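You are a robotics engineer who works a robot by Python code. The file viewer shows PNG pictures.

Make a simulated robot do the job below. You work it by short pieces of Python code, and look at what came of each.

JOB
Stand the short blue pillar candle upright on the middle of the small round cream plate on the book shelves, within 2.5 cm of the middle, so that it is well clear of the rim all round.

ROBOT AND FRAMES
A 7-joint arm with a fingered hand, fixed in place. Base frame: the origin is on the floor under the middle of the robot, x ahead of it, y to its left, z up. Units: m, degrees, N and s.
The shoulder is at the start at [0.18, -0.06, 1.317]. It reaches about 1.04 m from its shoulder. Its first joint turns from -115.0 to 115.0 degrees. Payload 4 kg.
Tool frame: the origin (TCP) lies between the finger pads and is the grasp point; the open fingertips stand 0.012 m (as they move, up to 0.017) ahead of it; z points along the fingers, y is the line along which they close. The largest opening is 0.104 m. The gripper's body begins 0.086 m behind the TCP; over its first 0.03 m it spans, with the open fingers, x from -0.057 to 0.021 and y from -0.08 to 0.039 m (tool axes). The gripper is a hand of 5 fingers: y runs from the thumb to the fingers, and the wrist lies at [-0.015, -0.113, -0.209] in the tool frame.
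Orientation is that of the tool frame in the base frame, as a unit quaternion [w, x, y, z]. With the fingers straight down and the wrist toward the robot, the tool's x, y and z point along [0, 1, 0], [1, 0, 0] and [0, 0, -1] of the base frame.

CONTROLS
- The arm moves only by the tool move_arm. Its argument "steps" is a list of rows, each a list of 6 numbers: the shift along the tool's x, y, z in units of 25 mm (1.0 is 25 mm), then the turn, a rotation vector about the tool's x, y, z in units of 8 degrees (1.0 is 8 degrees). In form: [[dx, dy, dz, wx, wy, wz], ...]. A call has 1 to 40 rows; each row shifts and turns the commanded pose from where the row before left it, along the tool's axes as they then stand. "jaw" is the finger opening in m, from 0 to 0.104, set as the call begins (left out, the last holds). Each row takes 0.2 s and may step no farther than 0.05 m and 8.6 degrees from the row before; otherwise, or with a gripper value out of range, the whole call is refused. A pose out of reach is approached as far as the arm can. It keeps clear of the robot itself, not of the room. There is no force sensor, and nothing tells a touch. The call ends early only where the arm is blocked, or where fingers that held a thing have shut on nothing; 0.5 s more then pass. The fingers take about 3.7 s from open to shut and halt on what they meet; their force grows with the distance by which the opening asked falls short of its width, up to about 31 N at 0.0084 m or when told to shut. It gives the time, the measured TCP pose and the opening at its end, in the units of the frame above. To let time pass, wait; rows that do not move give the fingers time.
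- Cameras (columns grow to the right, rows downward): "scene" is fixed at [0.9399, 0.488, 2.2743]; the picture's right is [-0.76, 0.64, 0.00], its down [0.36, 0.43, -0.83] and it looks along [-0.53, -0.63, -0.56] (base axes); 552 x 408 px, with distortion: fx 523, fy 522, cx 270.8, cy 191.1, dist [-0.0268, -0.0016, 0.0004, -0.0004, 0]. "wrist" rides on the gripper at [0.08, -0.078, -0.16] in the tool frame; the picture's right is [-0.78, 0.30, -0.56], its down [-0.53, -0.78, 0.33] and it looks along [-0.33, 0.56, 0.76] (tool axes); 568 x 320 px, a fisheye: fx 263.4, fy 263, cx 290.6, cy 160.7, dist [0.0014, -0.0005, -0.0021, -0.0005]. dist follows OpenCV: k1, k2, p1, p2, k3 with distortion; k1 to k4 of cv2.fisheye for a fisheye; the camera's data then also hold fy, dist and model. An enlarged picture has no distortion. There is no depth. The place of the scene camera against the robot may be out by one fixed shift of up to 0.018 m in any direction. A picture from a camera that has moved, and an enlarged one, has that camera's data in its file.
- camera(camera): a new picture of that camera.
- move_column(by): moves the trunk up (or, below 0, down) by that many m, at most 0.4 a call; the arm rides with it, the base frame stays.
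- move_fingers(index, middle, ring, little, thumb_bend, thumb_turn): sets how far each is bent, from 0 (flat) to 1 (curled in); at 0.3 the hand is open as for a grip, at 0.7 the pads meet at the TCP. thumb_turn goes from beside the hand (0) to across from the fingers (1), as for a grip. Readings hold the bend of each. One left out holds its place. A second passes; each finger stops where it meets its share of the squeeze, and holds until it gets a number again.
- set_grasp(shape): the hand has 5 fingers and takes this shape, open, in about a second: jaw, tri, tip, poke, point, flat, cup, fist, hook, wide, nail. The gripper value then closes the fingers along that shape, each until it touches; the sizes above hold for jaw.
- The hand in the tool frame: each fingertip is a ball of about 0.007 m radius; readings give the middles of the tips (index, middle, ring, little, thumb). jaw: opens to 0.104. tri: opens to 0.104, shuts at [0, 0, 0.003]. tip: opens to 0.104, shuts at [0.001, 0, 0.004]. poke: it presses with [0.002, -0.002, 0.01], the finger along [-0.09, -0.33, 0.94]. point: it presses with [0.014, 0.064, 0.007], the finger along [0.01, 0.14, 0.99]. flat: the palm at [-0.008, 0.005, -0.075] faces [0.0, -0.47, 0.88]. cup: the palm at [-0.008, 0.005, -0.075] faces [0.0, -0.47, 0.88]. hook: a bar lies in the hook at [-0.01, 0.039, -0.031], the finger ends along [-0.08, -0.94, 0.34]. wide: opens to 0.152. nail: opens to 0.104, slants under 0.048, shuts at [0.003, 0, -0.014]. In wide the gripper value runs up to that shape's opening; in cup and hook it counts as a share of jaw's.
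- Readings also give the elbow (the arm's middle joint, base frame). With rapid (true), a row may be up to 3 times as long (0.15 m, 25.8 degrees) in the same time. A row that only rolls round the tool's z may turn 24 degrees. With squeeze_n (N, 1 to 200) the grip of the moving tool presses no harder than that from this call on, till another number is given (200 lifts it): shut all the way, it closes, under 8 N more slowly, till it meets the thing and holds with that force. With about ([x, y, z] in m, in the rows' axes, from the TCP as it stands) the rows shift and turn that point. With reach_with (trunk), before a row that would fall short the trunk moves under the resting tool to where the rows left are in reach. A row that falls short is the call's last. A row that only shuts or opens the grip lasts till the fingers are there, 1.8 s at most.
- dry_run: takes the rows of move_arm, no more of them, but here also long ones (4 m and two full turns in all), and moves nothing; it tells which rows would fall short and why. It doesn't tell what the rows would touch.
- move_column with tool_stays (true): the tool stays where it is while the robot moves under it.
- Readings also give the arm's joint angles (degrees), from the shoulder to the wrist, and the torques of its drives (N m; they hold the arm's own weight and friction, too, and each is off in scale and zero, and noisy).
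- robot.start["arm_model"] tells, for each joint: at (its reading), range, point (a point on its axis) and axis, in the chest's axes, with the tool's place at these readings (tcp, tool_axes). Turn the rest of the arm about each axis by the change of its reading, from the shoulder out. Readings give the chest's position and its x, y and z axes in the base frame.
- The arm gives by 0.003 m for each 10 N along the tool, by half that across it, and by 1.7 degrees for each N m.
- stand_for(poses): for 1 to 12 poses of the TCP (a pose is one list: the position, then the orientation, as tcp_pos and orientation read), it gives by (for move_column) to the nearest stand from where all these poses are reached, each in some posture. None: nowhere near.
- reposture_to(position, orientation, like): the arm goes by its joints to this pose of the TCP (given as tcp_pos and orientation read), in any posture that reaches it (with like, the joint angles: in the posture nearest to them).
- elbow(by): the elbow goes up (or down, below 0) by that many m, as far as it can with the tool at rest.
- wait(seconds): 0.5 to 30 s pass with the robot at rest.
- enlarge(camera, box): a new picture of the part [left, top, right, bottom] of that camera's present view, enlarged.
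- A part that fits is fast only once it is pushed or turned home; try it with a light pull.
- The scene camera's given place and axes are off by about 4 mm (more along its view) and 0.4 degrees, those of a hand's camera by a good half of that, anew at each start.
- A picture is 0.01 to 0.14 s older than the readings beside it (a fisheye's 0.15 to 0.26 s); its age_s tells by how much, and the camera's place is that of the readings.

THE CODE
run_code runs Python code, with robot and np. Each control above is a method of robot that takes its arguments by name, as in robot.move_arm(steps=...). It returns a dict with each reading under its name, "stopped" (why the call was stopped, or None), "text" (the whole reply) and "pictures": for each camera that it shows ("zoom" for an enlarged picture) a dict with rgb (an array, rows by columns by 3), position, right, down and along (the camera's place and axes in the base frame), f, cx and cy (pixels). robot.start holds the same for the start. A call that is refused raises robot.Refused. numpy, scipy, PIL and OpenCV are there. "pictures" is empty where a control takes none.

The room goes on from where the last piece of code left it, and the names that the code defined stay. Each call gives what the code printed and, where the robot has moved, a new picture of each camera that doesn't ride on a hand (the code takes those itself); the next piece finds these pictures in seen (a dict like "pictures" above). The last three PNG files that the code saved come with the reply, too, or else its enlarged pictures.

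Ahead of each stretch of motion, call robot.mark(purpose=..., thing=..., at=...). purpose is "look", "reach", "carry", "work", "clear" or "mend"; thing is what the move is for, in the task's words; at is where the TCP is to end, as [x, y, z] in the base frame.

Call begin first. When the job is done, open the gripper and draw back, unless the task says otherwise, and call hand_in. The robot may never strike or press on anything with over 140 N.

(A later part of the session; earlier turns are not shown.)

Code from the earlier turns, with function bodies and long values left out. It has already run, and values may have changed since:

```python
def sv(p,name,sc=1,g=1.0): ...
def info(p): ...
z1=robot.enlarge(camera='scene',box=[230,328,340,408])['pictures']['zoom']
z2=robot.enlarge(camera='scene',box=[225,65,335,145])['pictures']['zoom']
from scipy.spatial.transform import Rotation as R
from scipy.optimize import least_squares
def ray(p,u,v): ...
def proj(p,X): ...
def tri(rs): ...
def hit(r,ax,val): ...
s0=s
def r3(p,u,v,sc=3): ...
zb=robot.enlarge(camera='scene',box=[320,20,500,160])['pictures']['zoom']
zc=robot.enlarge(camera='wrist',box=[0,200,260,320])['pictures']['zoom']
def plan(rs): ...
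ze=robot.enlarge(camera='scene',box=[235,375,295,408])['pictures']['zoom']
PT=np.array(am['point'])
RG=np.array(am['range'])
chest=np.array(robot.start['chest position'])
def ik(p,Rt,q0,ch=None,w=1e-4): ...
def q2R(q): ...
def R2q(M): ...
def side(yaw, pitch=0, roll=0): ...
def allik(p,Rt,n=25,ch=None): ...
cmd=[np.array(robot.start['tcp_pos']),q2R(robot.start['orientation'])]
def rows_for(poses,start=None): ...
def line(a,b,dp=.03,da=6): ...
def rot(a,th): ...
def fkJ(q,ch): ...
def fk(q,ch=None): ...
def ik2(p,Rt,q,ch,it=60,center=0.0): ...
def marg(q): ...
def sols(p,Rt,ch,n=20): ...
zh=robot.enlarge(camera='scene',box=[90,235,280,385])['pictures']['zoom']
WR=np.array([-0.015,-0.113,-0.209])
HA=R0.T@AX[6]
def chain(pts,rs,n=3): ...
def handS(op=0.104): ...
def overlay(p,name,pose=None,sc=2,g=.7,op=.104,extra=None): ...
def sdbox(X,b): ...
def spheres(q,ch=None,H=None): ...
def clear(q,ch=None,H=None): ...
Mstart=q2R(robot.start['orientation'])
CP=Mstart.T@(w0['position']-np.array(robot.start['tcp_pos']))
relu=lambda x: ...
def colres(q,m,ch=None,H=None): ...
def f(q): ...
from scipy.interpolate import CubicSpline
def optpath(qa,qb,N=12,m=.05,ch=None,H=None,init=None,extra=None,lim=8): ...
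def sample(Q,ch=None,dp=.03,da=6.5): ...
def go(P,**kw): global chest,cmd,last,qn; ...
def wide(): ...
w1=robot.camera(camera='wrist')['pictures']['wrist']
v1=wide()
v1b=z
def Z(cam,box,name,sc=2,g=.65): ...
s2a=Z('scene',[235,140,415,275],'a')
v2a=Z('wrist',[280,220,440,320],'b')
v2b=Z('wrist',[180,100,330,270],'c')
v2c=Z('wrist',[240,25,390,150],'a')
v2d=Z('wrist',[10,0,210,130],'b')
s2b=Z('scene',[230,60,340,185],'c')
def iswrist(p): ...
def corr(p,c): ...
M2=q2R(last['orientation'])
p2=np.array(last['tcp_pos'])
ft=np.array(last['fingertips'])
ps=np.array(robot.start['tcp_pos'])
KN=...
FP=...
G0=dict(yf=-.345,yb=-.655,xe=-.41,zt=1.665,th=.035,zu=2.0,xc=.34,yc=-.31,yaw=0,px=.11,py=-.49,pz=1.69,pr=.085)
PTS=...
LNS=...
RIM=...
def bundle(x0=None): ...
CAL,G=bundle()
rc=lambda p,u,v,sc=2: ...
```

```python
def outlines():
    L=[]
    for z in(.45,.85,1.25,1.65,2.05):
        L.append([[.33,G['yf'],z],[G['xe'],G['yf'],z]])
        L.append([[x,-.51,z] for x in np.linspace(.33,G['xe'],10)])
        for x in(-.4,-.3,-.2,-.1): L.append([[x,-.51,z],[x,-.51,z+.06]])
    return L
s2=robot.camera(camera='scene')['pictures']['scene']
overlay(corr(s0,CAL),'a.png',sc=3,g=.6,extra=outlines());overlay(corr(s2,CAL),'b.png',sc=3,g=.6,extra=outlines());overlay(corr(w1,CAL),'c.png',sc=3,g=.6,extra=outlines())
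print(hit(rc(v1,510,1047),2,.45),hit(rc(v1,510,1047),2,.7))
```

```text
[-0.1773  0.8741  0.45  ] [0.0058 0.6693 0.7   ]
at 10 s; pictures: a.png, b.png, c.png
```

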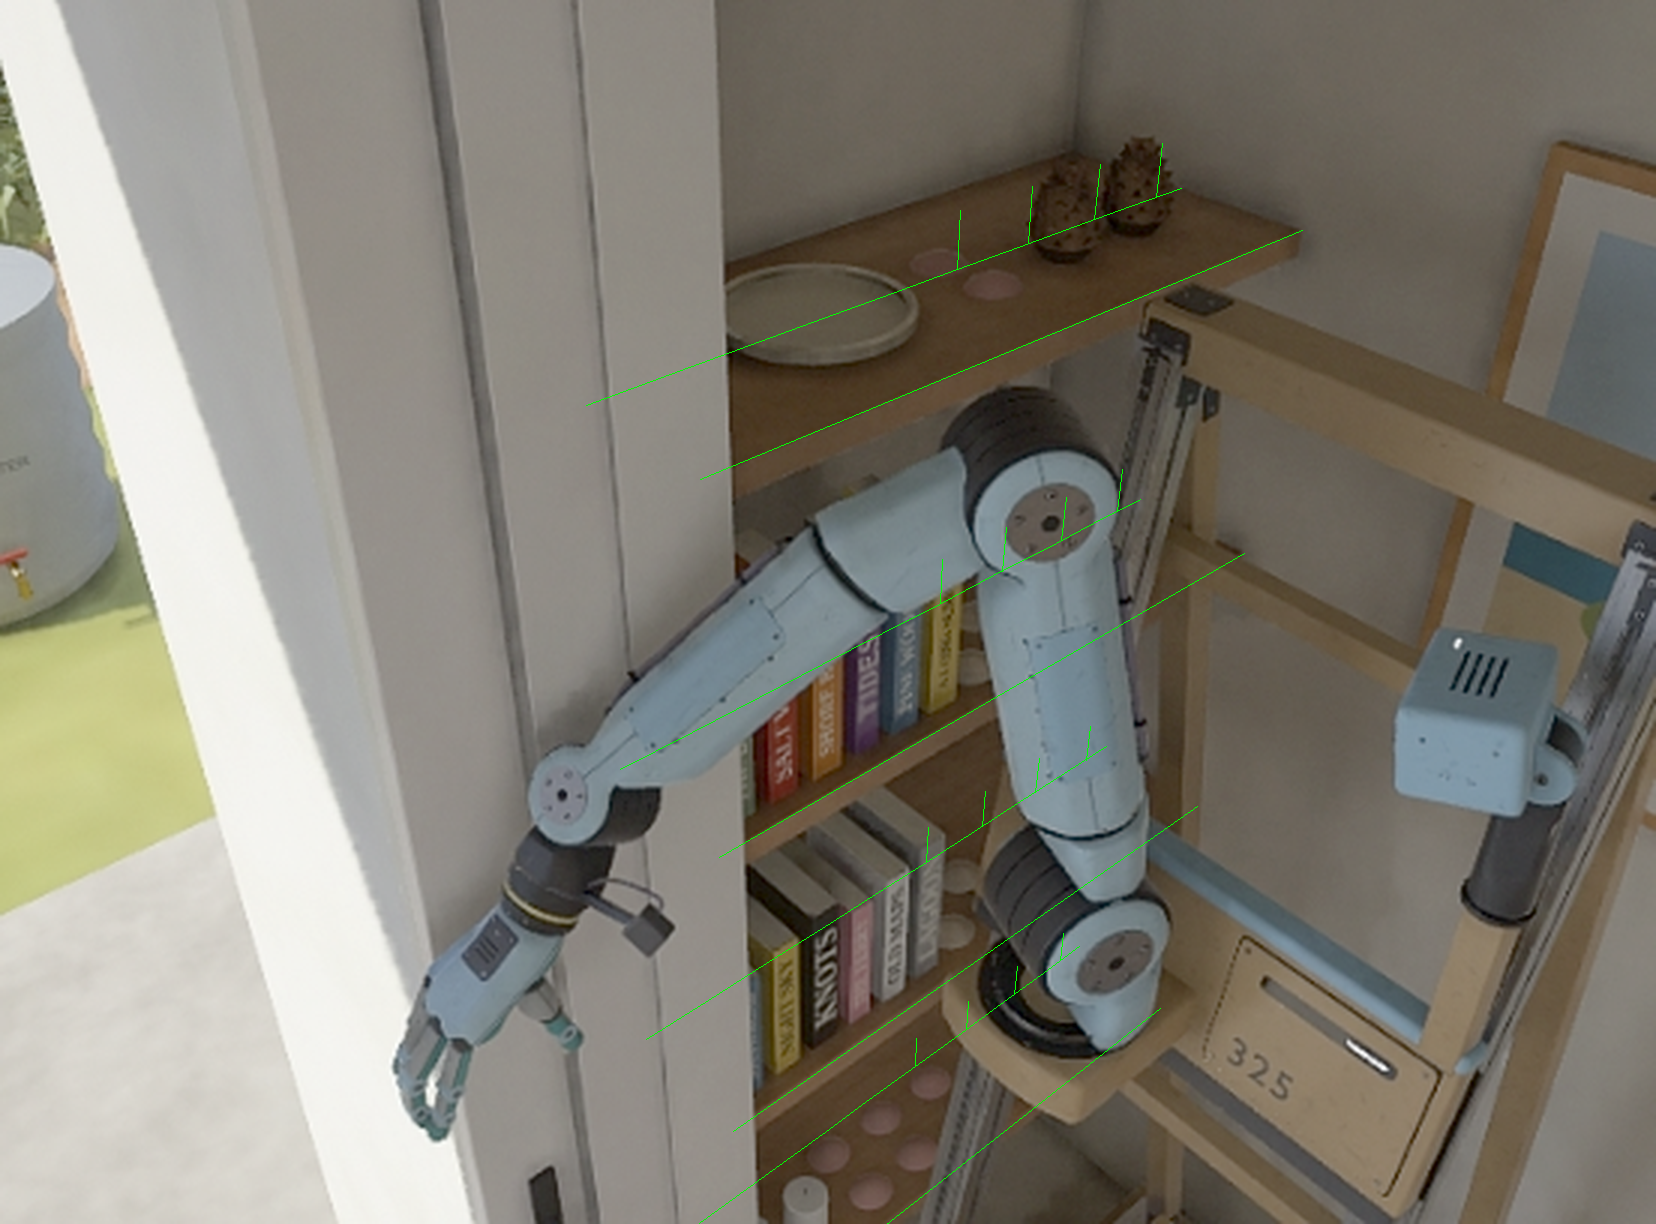

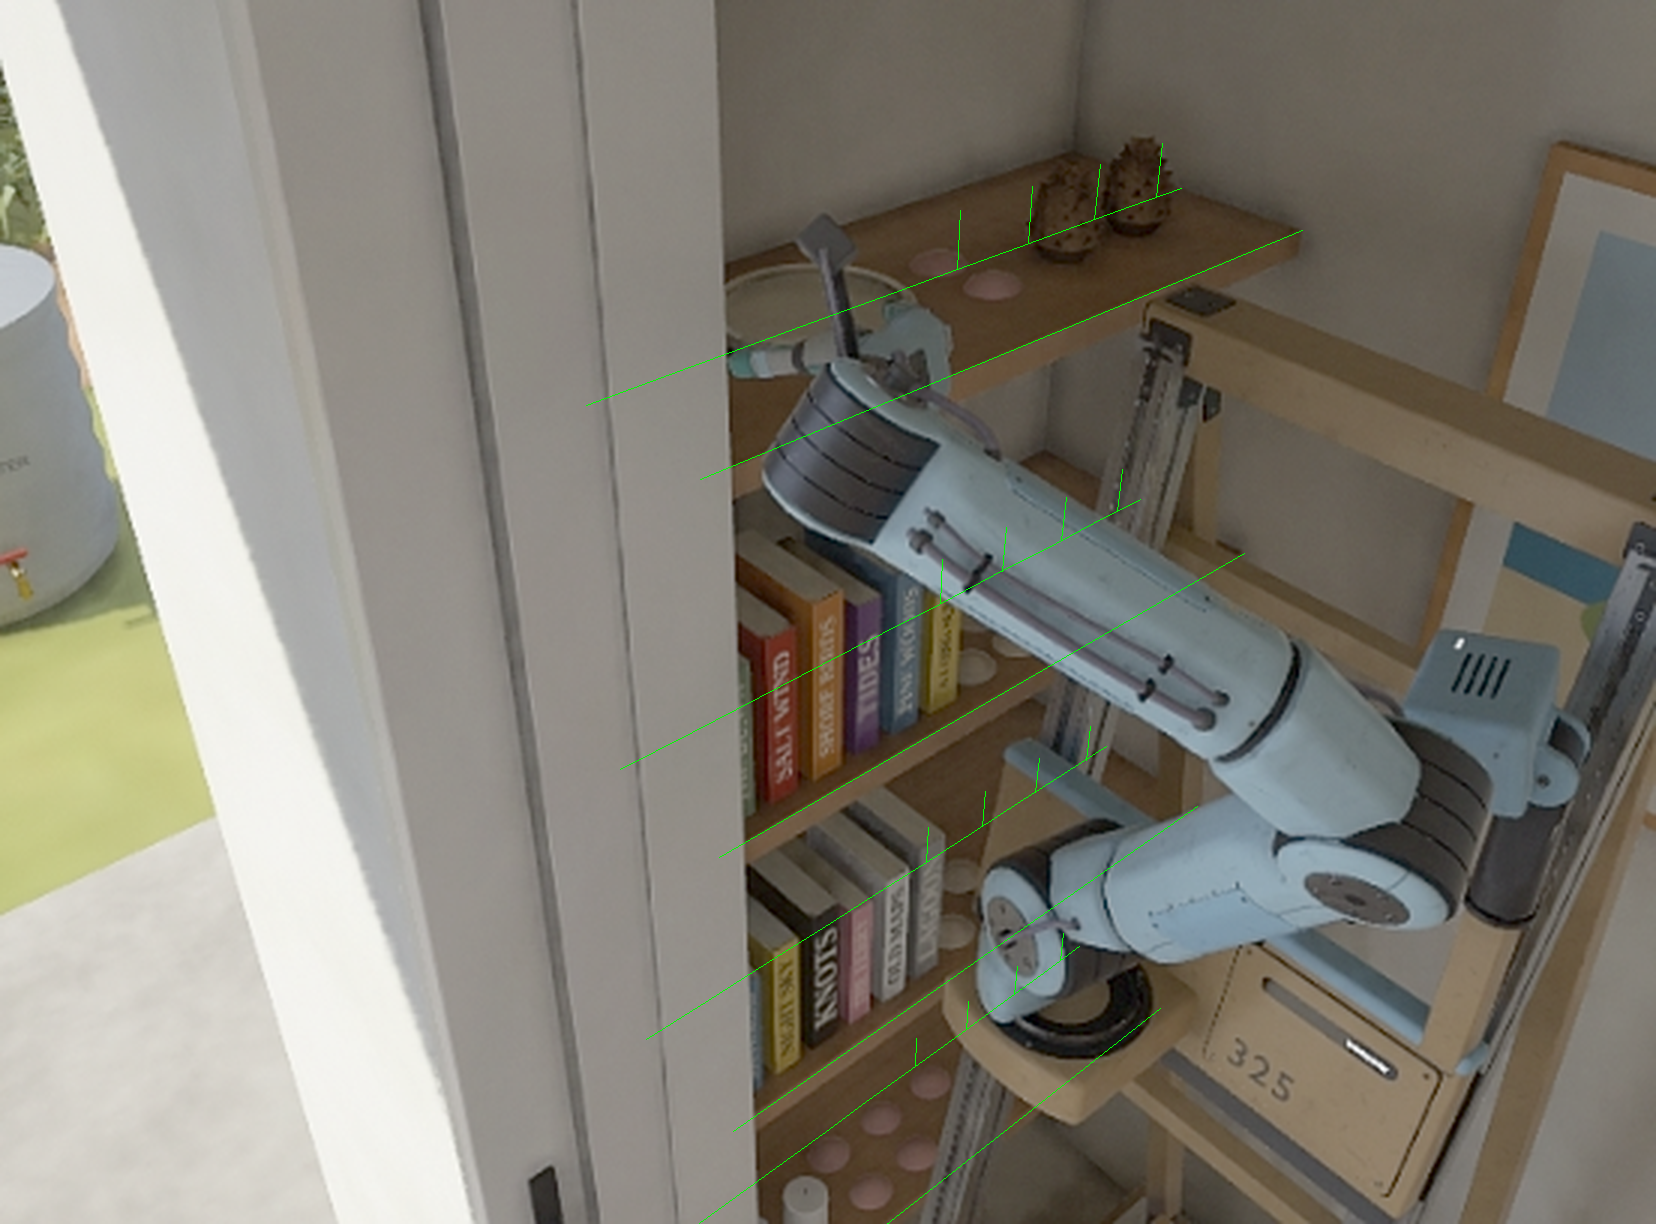

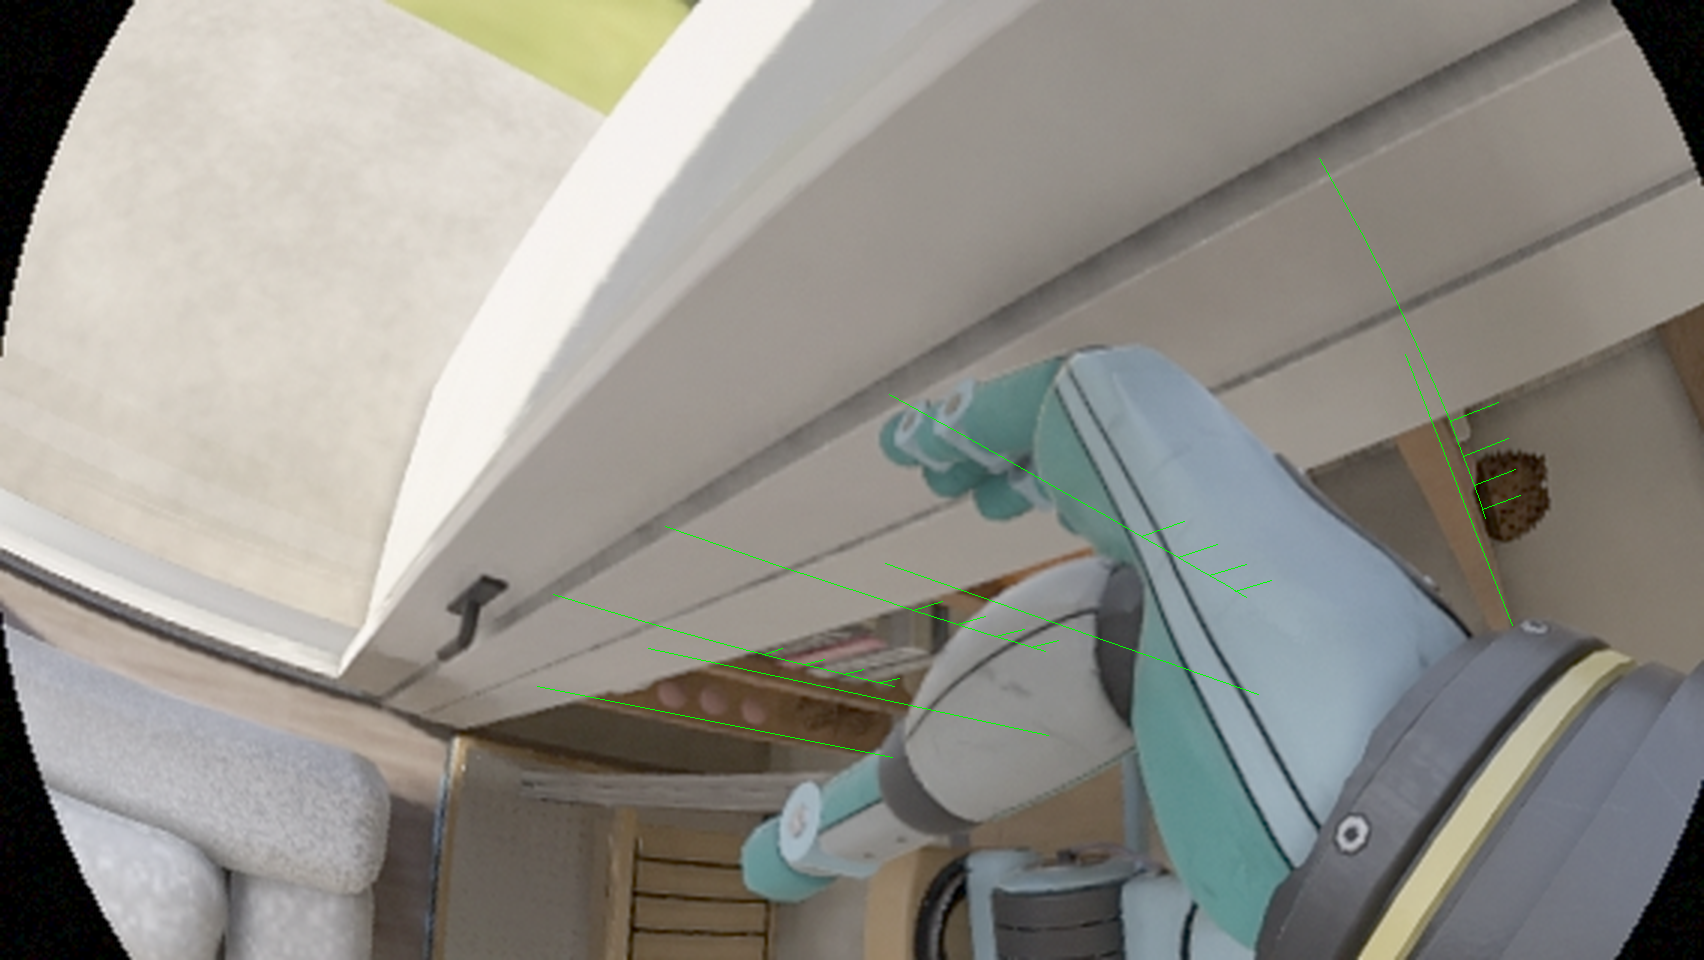

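```python
BOX={'wall':([0.33,-2,0],[3,-0.308,3]),'shelves':([-1,-2,0],[0.4,-0.35,1.65]),'upper':([-1,-2,2.016],[0.4,-0.35,3]),'back':([-1,-2,0],[1,-0.663,3]),'frame':([-.2,-.235,1.4],[-0.01,.235,1.735]),'head':([0.0,0.10,1.3],[0.12,0.21,1.69]),'strip':([0.24,-.67,1.6],[.4,-.44,1.74])}
HS=handS();HS[0,3]=.056
pP=np.array([0.18,-0.47,1.78]);MP=side(-45,40)
S=sols(pP,MP,chest,30)
for q in S: print(q.round(0),round(marg(q)),fk(q)[2][[3,5]].round(2).tolist(),clear(q))
def wpose(w,M): return (np.array(w)-M@WR,M)
def arc(keys,dp=.02,da=5):
    # keys: (wrist heading, r, z, yaw, pitch)
    K=np.array(keys,float);cs=CubicSpline(np.linspace(0,1,len(K)),K,bc_type='natural')
    def F(t):
        h,r,z,yaw,pit=cs(t);return wpose([chest[0]+r*np.cos(np.radians(h)),-.0595+r*np.sin(np.radians(h)),z],side(yaw,pit))
    return resample(F,dp,da)
def resample(F,dp=.02,da=5):
    T=np.linspace(0,1,300);A=[F(t) for t in T]
    s=np.r_[0,np.cumsum([max(np.linalg.norm(b[0]-a[0])/dp,np.degrees(R.from_matrix(a[1].T@b[1]).magnitude())/da) for a,b in zip(A[:-1],A[1:])])]
    n=int(np.ceil(s[-1]));return [F(t) for t in np.interp(np.linspace(0,s[-1],n+1)[1:],s,T)]
w=cmd[0]+cmd[1]@WR;d=w[:2]-[chest[0],-.0595];k0=[np.degrees(np.arctan2(d[1],d[0])),np.linalg.norm(d),w[2],-98,18];print(k0)
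P2=arc([k0,[-25,.215,1.87,-96,22],[-60,.205,1.88,-78,30],[-92,.25,1.89,-50,38]])
q=qn.copy()
for p,M in P2:
    q,e=ik2(p,M,q,chest,30,.1);print(p.round(3),(p+M@CP).round(2),q.round(0),round(e,4),{k:v for k,v in clear(q).items() if v<.06})
print(robot.dry_run(steps=rows_for(P2))['text'])
```

```text
[np.float64(5.151745464139399), np.float64(0.2806426355047624), np.float64(1.8603187040796894), -98, 18]
[ 0.311 -0.237  1.81 ] [ 0.4  -0.12  1.94] [ -74.   45. -142.   93.  -40.   86.  135.] 0.0 {'wall': 0.051, 'head': 0.055}
[ 0.3   -0.254  1.81 ] [ 0.39 -0.14  1.94] [ -71.   45. -143.   94.  -38.   83.  134.] 0.0 {'wall': 0.035, 'head': 0.059}
[ 0.289 -0.27   1.809] [ 0.38 -0.16  1.94] [ -69.   45. -144.   95.  -37.   81.  133.] 0.0 {'wall': 0.019}
[ 0.278 -0.286  1.809] [ 0.37 -0.17  1.94] [ -68.   44. -145.   95.  -36.   78.  131.] 0.0 {'wall': 0.003}
[ 0.266 -0.301  1.808] [ 0.36 -0.19  1.94] [ -66.   43. -147.   96.  -35.   75.  130.] 0.0 {'wall': -0.005}
[ 0.255 -0.317  1.807] [ 0.35 -0.21  1.94] [ -64.   43. -147.   96.  -34.   72.  128.] 0.0066 {'wall': -0.007}
[ 0.244 -0.334  1.806] [ 0.33 -0.22  1.94] [ -63.   42. -147.   96.  -32.   70.  126.] 0.0177 {'wall': -0.006}
[ 0.235 -0.351  1.804] [ 0.32 -0.24  1.94] [ -61.   41. -147.   97.  -30.   66.  123.] 0.0282 {'wall': -0.005}
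[ 0.228 -0.369  1.802] [ 0.31 -0.26  1.94] [ -58.   40. -147.   97.  -26.   63.  118.] 0.0372 {'wall': -0.004}
[ 0.222 -0.387  1.799] [ 0.3  -0.28  1.94] [ -54.   39. -147.   97.  -21.   59.  112.] 0.0442 {'wall': -0.002, 'strip': 0.055}
[ 0.217 -0.406  1.796] [ 0.29 -0.29  1.94] [ -50.   39. -147.   97.  -14.   56.  105.] 0.0486 {'wall': -0.016, 'strip': 0.04}
[ 0.214 -0.425  1.792] [ 0.28 -0.31  1.94] [ -46.   38. -147.   96.   -6.   53.   96.] 0.0497 {'wall': -0.02, 'strip': 0.028}
[ 0.212 -0.444  1.789] [ 0.27 -0.33  1.94] [ -41.   37. -147.   96.    4.   52.   85.] 0.0464 {'wall': -0.005, 'upper': 0.057, 'strip': 0.022}
[ 0.211 -0.462  1.785] [ 0.26 -0.35  1.94] [ -35.   36. -147.   95.   15.   51.   74.] 0.0383 {'wall': 0.007, 'upper': 0.054, 'strip': 0.022}
[ 0.21  -0.477  1.783] [ 0.25 -0.36  1.94] [ -29.   35. -147.   94.   25.   52.   63.] 0.0263 {'wall': 0.019, 'upper': 0.051, 'strip': 0.023}
[ 0.209 -0.49   1.78 ] [ 0.24 -0.38  1.94] [ -24.   34. -147.   93.   34.   54.   53.] 0.0121 {'wall': 0.04, 'upper': 0.047, 'strip': 0.025}
[ 0.206 -0.501  1.778] [ 0.23 -0.39  1.94] [ -19.   33. -147.   92.   43.   57.   43.] 0.0 {'upper': 0.044, 'strip': 0.027}
[ 0.203 -0.51   1.775] [ 0.22 -0.4   1.94] [ -13.   33. -145.   91.   50.   61.   35.] 0.0 {'upper': 0.045, 'strip': 0.025}
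[ 0.197 -0.515  1.773] [ 0.21 -0.41  1.94] [  -8.   32. -144.   90.   56.   65.   28.] 0.0 {'upper': 0.045, 'strip': 0.023}
would fall short: row 6, 7, 8, 9, 10, 11, 12, 13, 14, 15, 16, 17, 18, 19 (row 6: joint 3 at its end (1 is at the shoulder); short by 0.009 m and 1.0 degrees; another posture of the arm reaches the last pose; with reach_with the robot looks for a place from which the rows are in reach)
fingertips at the last pose, as now bent (base frame): [[0.156, -0.557, 1.778], [0.149, -0.55, 1.764], [0.14, -0.54, 1.753], [0.126, -0.52, 1.753], [0.243, -0.478, 1.774]]
at 10 s; pictures: scene
```

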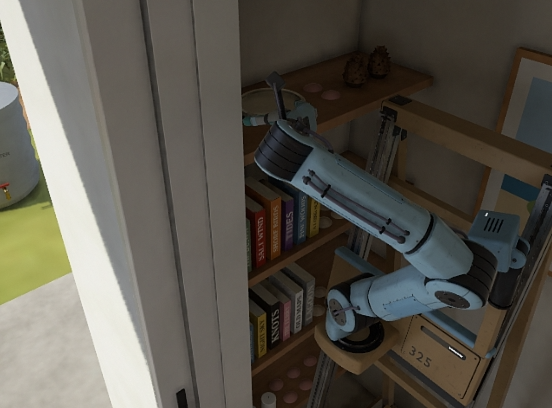

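```python
SH=PT[1]
def wr(j2,j3,j4):
    w=fk([0,j2,j3,j4,0,0,0],np.zeros(3))[2][5]-SH;return np.hypot(w[0],w[1]),w[2]
tab={}
for j3 in(0,-30,-60,-90,-120,-140,-147):
    A=np.array([wr(a,j3,b) for a in np.arange(-18,60,2) for b in np.arange(2,147,2)])
    tab[j3]=[A[np.abs(A[:,1]-h)<.006,0].min() for h in np.arange(.3,.81,.05)]
print('    ',np.arange(.3,.81,.05))
for k,v in tab.items(): print(k,np.round(v,3))
print(wr(0,0,2))
```

```text
[0.3  0.35 0.4  0.45 0.5  0.55 0.6  0.65 0.7  0.75 0.8 ]
0 [0.267 0.279 0.285 0.283 0.277 0.262 0.234 0.204 0.149 0.072 0.002]
-30 [0.287 0.301 0.308 0.308 0.301 0.288 0.268 0.237 0.2   0.141 0.013]
-60 [0.344 0.359 0.367 0.369 0.364 0.354 0.338 0.312 0.27  0.208 0.013]
-90 [0.395 0.41  0.417 0.417 0.41  0.395 0.373 0.34  0.292 0.228 0.013]
-120 [0.318 0.342 0.355 0.361 0.361 0.352 0.338 0.312 0.27  0.208 0.013]
-140 [0.207 0.227 0.248 0.259 0.267 0.268 0.261 0.248 0.219 0.175 0.013]
-147 [0.165 0.189 0.204 0.215 0.225 0.228 0.225 0.212 0.193 0.154 0.013]
(np.float64(0.012761921343096316), np.float64(0.8011860969167577))
at 10 s; pictures: none, as the robot has not moved
```

```python
def ik2(p,Rt,q,ch,it=60,center=0.0):
    q=np.array(q,float);W=np.array([1,1,1,.3,.3,.3])
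    for k in range(it):
        a,b,_,J=fkJ(q,ch);e=np.r_[p-a,R.from_matrix(Rt@b.T).as_rotvec()]*W;J=J*W[:,None]
        if np.linalg.norm(e)<1e-4 and (center==0 or k>it-8): break
        dq=J.T@np.linalg.solve(J@J.T+1e-4*np.eye(6),e)
        if center and k<it-8:
            g=np.exp(-(q-RG[:,0])/15)-np.exp(-(RG[:,1]-q)/15);n=np.linalg.svd(J)[2][-1];dq=dq+center*n*(n@g)
        blk=((q<=RG[:,0]+1e-6)&(dq<0))|((q>=RG[:,1]-1e-6)&(dq>0))
        if blk.any():
            J[:,blk]=0;dq=J.T@np.linalg.solve(J@J.T+1e-3*np.eye(6),e)
        dq*=min(1,.3/(np.abs(dq).max()+1e-9));q=np.clip(q+np.degrees(dq),RG[:,0],RG[:,1])
    a,b,_,J=fkJ(q,ch)
    return q,np.linalg.norm(np.r_[p-a,R.from_matrix(Rt@b.T).as_rotvec()]*W)
def check(P,q=None,ch=None,H=None,dry=True,th=.06):
    q=qn.copy() if q is None else q;ch=chest if ch is None else ch
    for p,M in P:
        q,e=ik2(p,M,q,ch,30,.1);print(p.round(3),'cam',(p+M@CP).round(2),q.round(0),round(e,4),{k:v for k,v in clear(q,ch,H).items() if v<th})
    if dry: print(robot.dry_run(steps=rows_for(P))['text'])
    return q
M3=side(-112,18)@R.from_rotvec(HA*np.radians(12)).as_matrix()
P3=line(cmd,wpose([0.41,-0.135,1.875],M3),.018,4);check(P3)
```

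```text
[ 0.307 -0.229  1.813] cam [ 0.4  -0.11  1.94] [ -73.   46. -142.   93.  -40.   88.  137.] 0.0 {'wall': 0.058, 'head': 0.056}
[ 0.293 -0.237  1.816] cam [ 0.39 -0.12  1.94] [ -70.   47. -143.   93.  -39.   86.  137.] 0.0 {'wall': 0.047}
[ 0.28  -0.246  1.819] cam [ 0.38 -0.13  1.94] [ -67.   46. -144.   94.  -39.   84.  138.] 0.0 {'wall': 0.036}
[ 0.266 -0.254  1.823] cam [ 0.37 -0.14  1.94] [ -65.   46. -145.   94.  -39.   83.  140.] 0.0 {'wall': 0.026}
[ 0.253 -0.263  1.826] cam [ 0.36 -0.15  1.95] [ -62.   46. -145.   94.  -39.   82.  141.] 0.0 {'wall': 0.023}
[ 0.24  -0.271  1.829] cam [ 0.35 -0.16  1.95] [ -59.   45. -146.   94.  -38.   81.  142.] 0.0 {'wall': 0.028}
[ 0.226 -0.28   1.832] cam [ 0.34 -0.17  1.95] [ -56.   45. -146.   93.  -38.   80.  143.] 0.0 {'wall': 0.033}
every row is in reach
fingertips at the last pose, as now bent (base frame): [[0.171, -0.259, 1.83], [0.174, -0.258, 1.813], [0.179, -0.253, 1.798], [0.191, -0.235, 1.787], [0.278, -0.306, 1.843]]
at 10 s; pictures: scene
```

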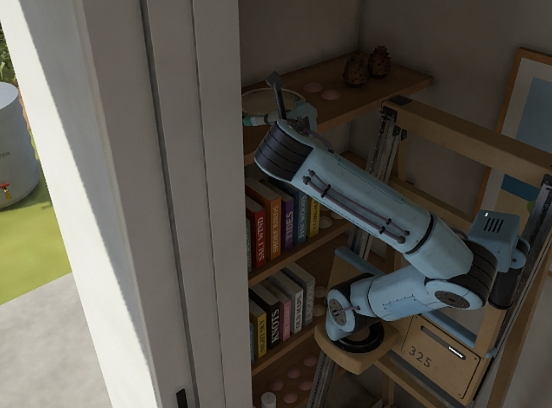

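```python
n=len(P3);P3=[(p+np.array([0,.012*np.sin(np.pi*(i+1)/n),0]),M) for i,(p,M) in enumerate(P3)]
robot.mark(purpose='reach',thing='short blue pillar candle',at=P3[-1][0].tolist())
go(P3)
w3=robot.camera(camera='wrist')['pictures']['wrist'];sv(w3,'a.png',2.5,.7)
v3=wide();sv(v3,'b.png',2,.7)
```

```text
clock: 12.4
tcp_pos: [0.2235, -0.2819, 1.8359]
orientation: [-0.499, -0.375, 0.674, -0.397]
gripper_width: 0.1038
shape: jaw
bend: [0.3, 0.3, 0.3, 0.3, 0.3, 0.97]
fingertips: [[0.0059, 0.0578, 0.0036], [-0.0113, 0.0591, 0.0037], [-0.0283, 0.0586, 0.0006], [-0.0434, 0.0571, -0.0185], [-0.0008, -0.0592, 0.0021]]
joint angles: [-68.9, 38.5, -144.9, 92.5, -48.7, 88.1, 151.0]
joint torques: [-1.15, -9.64, -1.61, -8.62, -1.28, -0.62, 0.08]
elbow: [0.2852, 0.1563, 1.6688]
joints allow a turn about the tool's z of: [30.0, -30.0]
trunk travel left (down, up): [-0.852, 0.058]
chest position: [0.1807, -0.0001, 1.3167]
chest axes: [[1.0, 0.0001, -0.0005], [-0.0001, 1.0, 0.0], [0.0005, 0.0, 1.0]]
err [-0.0027 -0.0018  0.0038] [0.0344 0.0164 0.214 ]
at 12 s; pictures: scene, a.png, b.png
```

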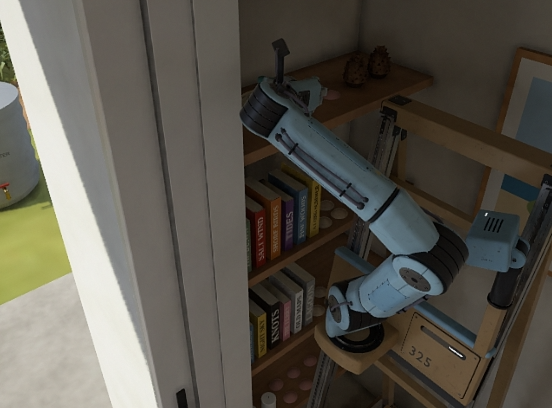

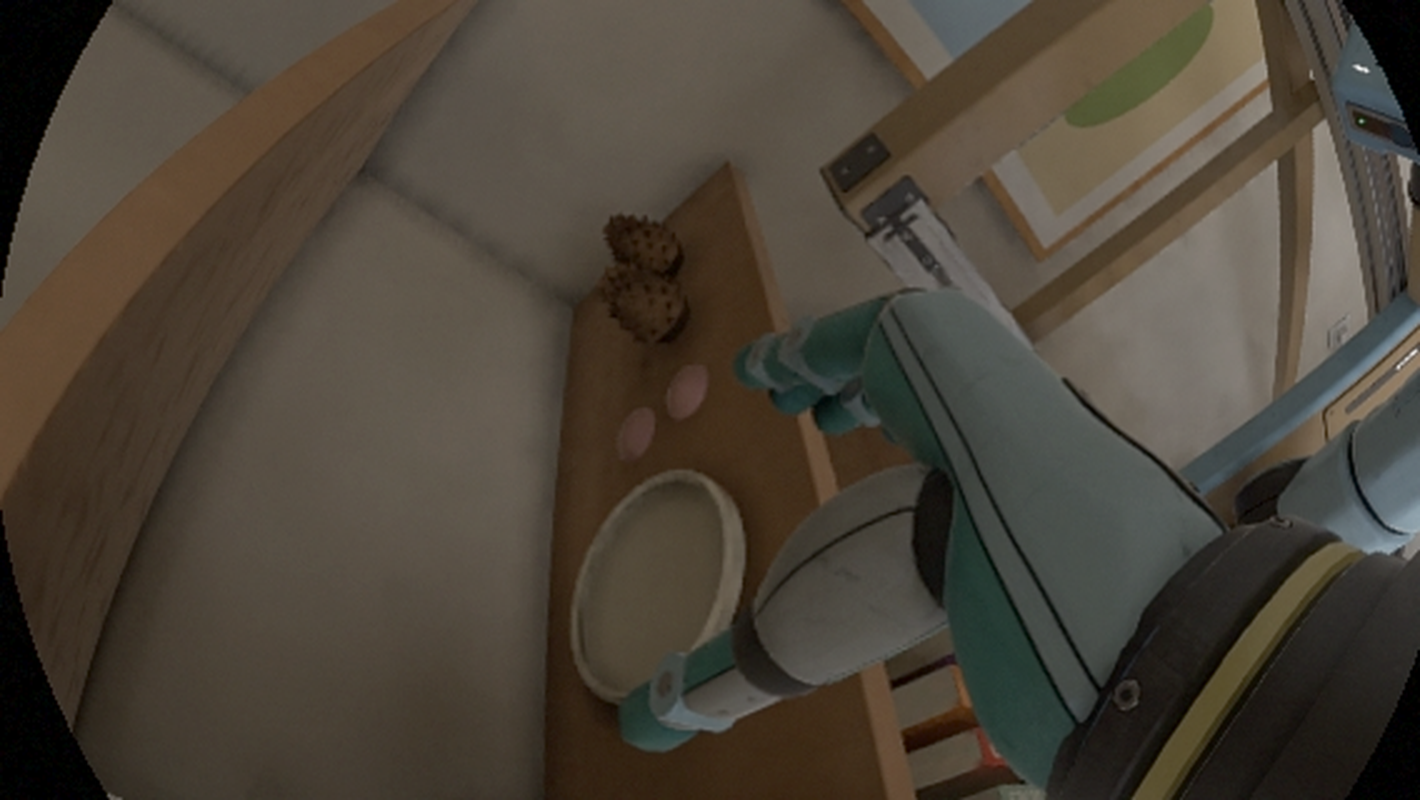

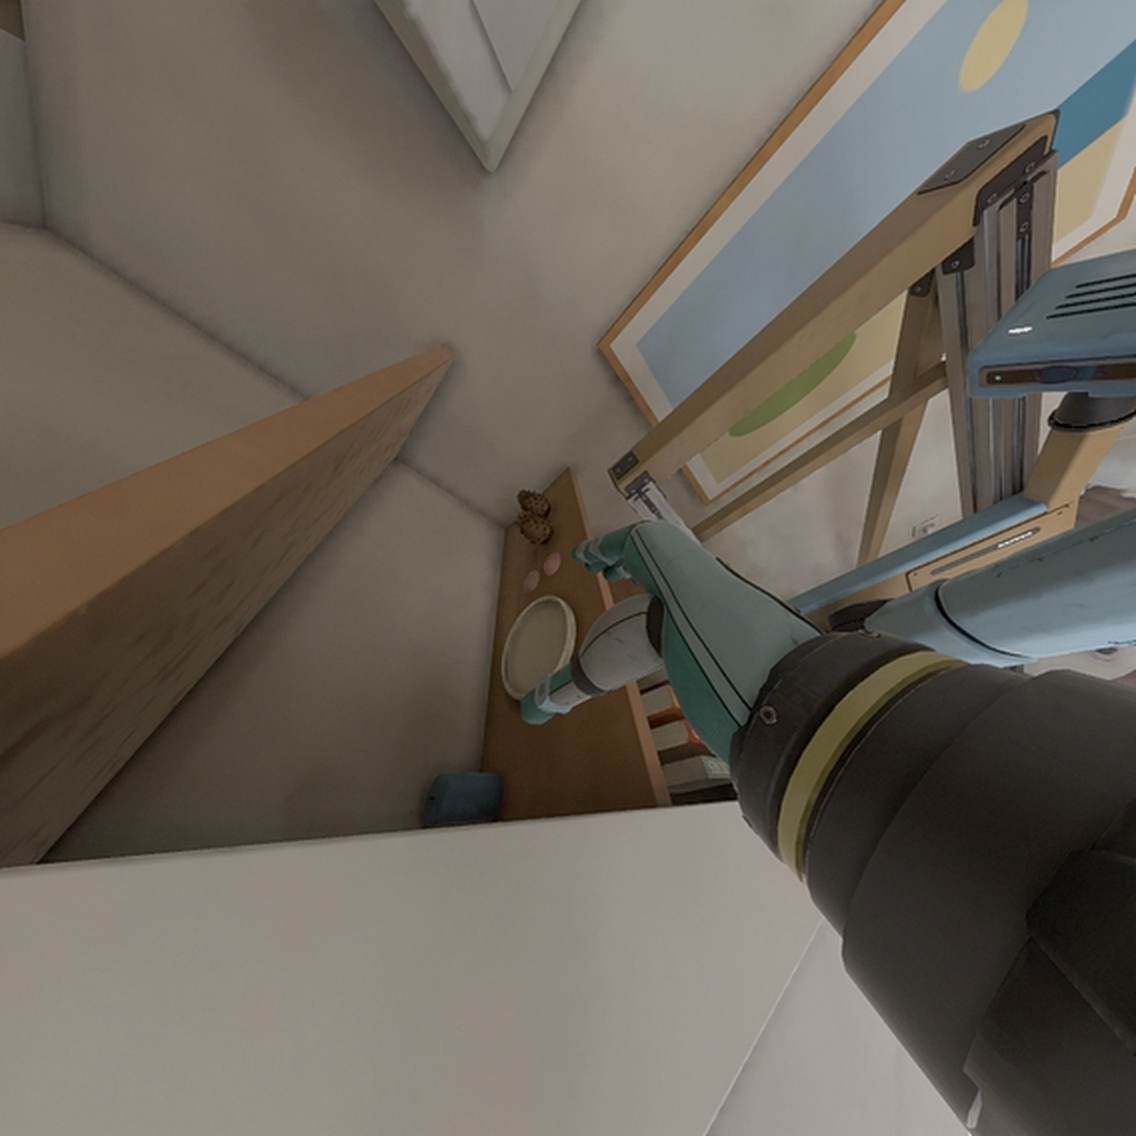

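```python
v3a=Z('wrist',[90,300,300,320],'a');print(info(v3a))
v3b=Z('wrist',[200,170,320,300],'b')
v3c=Z('wrist',[210,40,390,200],'c')
print(hit(rc(v3,502,795),2,G['zt']),hit(rc(v3,497,822),2,G['zt']),hit(rc(v3,657,807),2,G['zt']))
```

```text
{'position': [0.3377, -0.1777, 1.9555], 'right': [0.1146, 0.709, -0.6959], 'down': [0.6924, -0.5593, -0.4558], 'along': [-0.7123, -0.4296, -0.555], 'f': 476.0, 'cx': 548.4, 'cy': -73.7, 'age_s': 0.208}
[ 0.2788 -0.6131  1.6489] [ 0.3075 -0.622   1.6489] [ 0.3246 -0.3574  1.6489]
at 12 s; pictures: a.png, b.png, c.png
```

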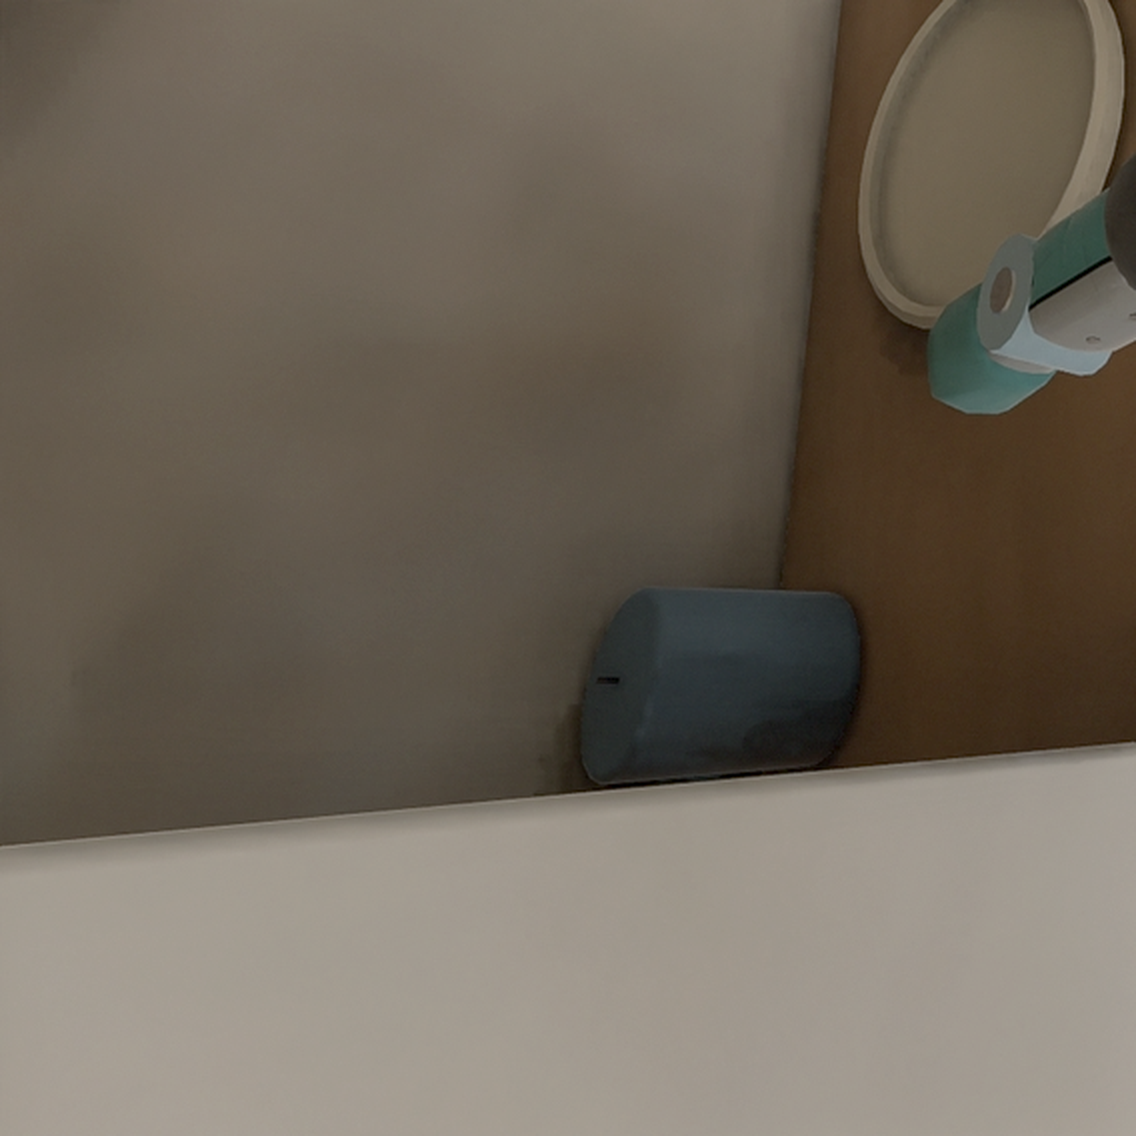

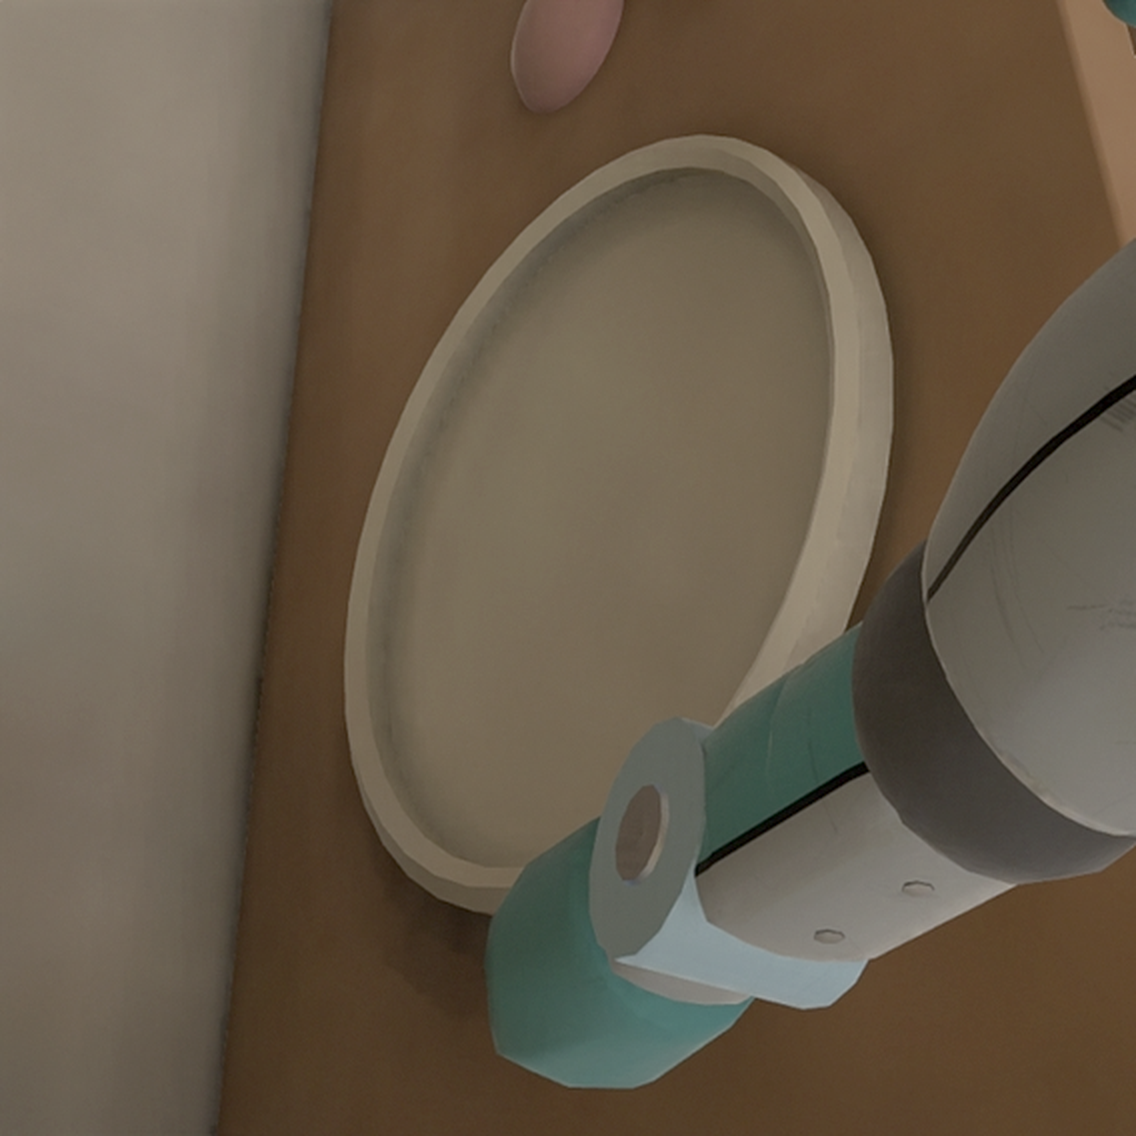

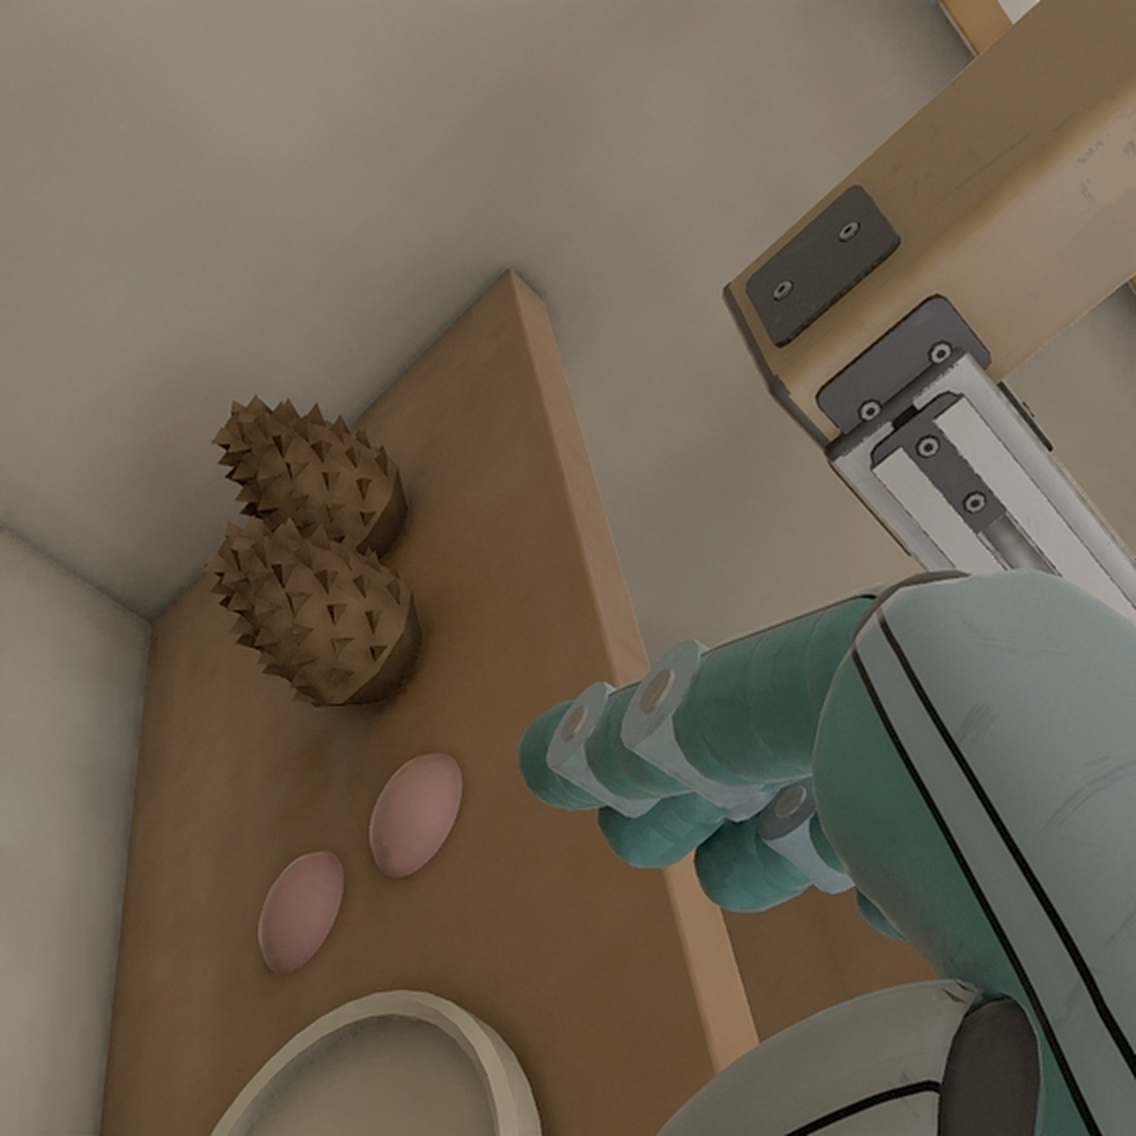

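```python
FP[0].append((v3c,782,290,2));FP[1].append((v3c,849,231,2));FP[2].append((v3c,869,411,2));FP[3].append((v3c,975,503,2))
PTS[0][1].append((v3c,510,269,2));PTS[1][1].append((v3c,546,303,2));PTS[2][1].append((v3c,151,623,2))
PTS[3][1].append((v3,454,358,2));PTS[4][1].append((v3,397,459,2))
LNS[0][2].extend([(v3c,713,1078,2),(v3,657,807,2)]);LNS[1][2].extend([(v3c,757,1043,2),(v3,671,806,2)])
LNS[2][2].extend([(v3b,331,5,2),(v3b,219,1130,2),(v3a,781,585,2)]);LNS[3][2].append((v3,0,660,2));LNS[4][2].append((v3,0,528,2))
LNS[5][2].extend([(v3a,0,846,2),(v3a,1136,742,2),(v3,0,868,2),(v3,735,801,2)])
LNS.append((lambda g:[0,g['yb'],g['zu']],0,[(v3,40,863,2),(v2d,580,1096,2)]))
RIM+=[(v3b,u,v,2) for u,v in((700,134),(600,169),(500,258),(420,381),(362,540),(344,680),(372,820),(440,897),(790,165),(848,280),(858,400),(835,540))]
CAL,G=bundle()
def cyl_res(c,o,zb_):
    # signed distance between a ray and an upright cylinder's outline
    a,d=rc(*o);t=np.linspace(.03,.8,3000)[:,None];X=a+t*d;e=.002
    dr=np.hypot(X[:,0]-c[0],X[:,1]-c[1])-c[2]+e;dz=np.abs(X[:,2]-zb_-c[3]/2)-c[3]/2+e
    return (np.hypot(relu(dr),relu(dz))+np.minimum(np.maximum(dr,dz),0)).min()-e
CO=[(v3a,u,v,2) for u,v in((660,587),(750,589),(830,592),(852,608),(860,650),(852,710),(835,750),(800,768),(700,776),(610,783),(586,765),(582,720),(595,660),(620,608))]
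r=least_squares(lambda c:[cyl_res(c,o,G['zt']) for o in CO],[.28,-.635,.026,.07],diff_step=1e-4);CND=r.x;print(CND,r.fun)
print('wick base',hit(rc(v3a,618,680),2,G['zt']+CND[3]),'back edge',hit(rc(v3a,781,585),2,G['zt']))
```

```text
rms 0.9544446732396074 4.719755812832793 cal [-0.0036  0.0078 -0.0076 -0.002   0.0045  0.0065  0.0013 -0.0032 -0.0031
  0.0009 -0.0039  0.0017]
{'yf': (-0.3507, 0.0018), 'yb': (-0.6702, 0.0038), 'xe': (-0.4491, 0.0055), 'zt': (1.6518, 0.0019), 'th': (0.0297, 0.0009), 'zu': (2.0235, 0.0011), 'xc': (0.3302, 0.0017), 'yc': (-0.3116, 0.0021), 'yaw': (-0.0054, 0.0029), 'px': (0.0733, 0.0029), 'py': (-0.5163, 0.0034), 'pz': (1.6627, 0.0024), 'pr': (0.0981, 0.0008)}
[ 0.2767 -0.6345  0.0284  0.0898] [-0.0001  0.0002 -0.     -0.     -0.0002 -0.0001  0.0005  0.0002 -0.
 -0.0002 -0.0004  0.0002  0.0002 -0.0001]
wick base [ 0.2763 -0.6365  1.7416] back edge [ 0.2377 -0.6752  1.6518]
at 12 s; pictures: none, as the robot has not moved
```

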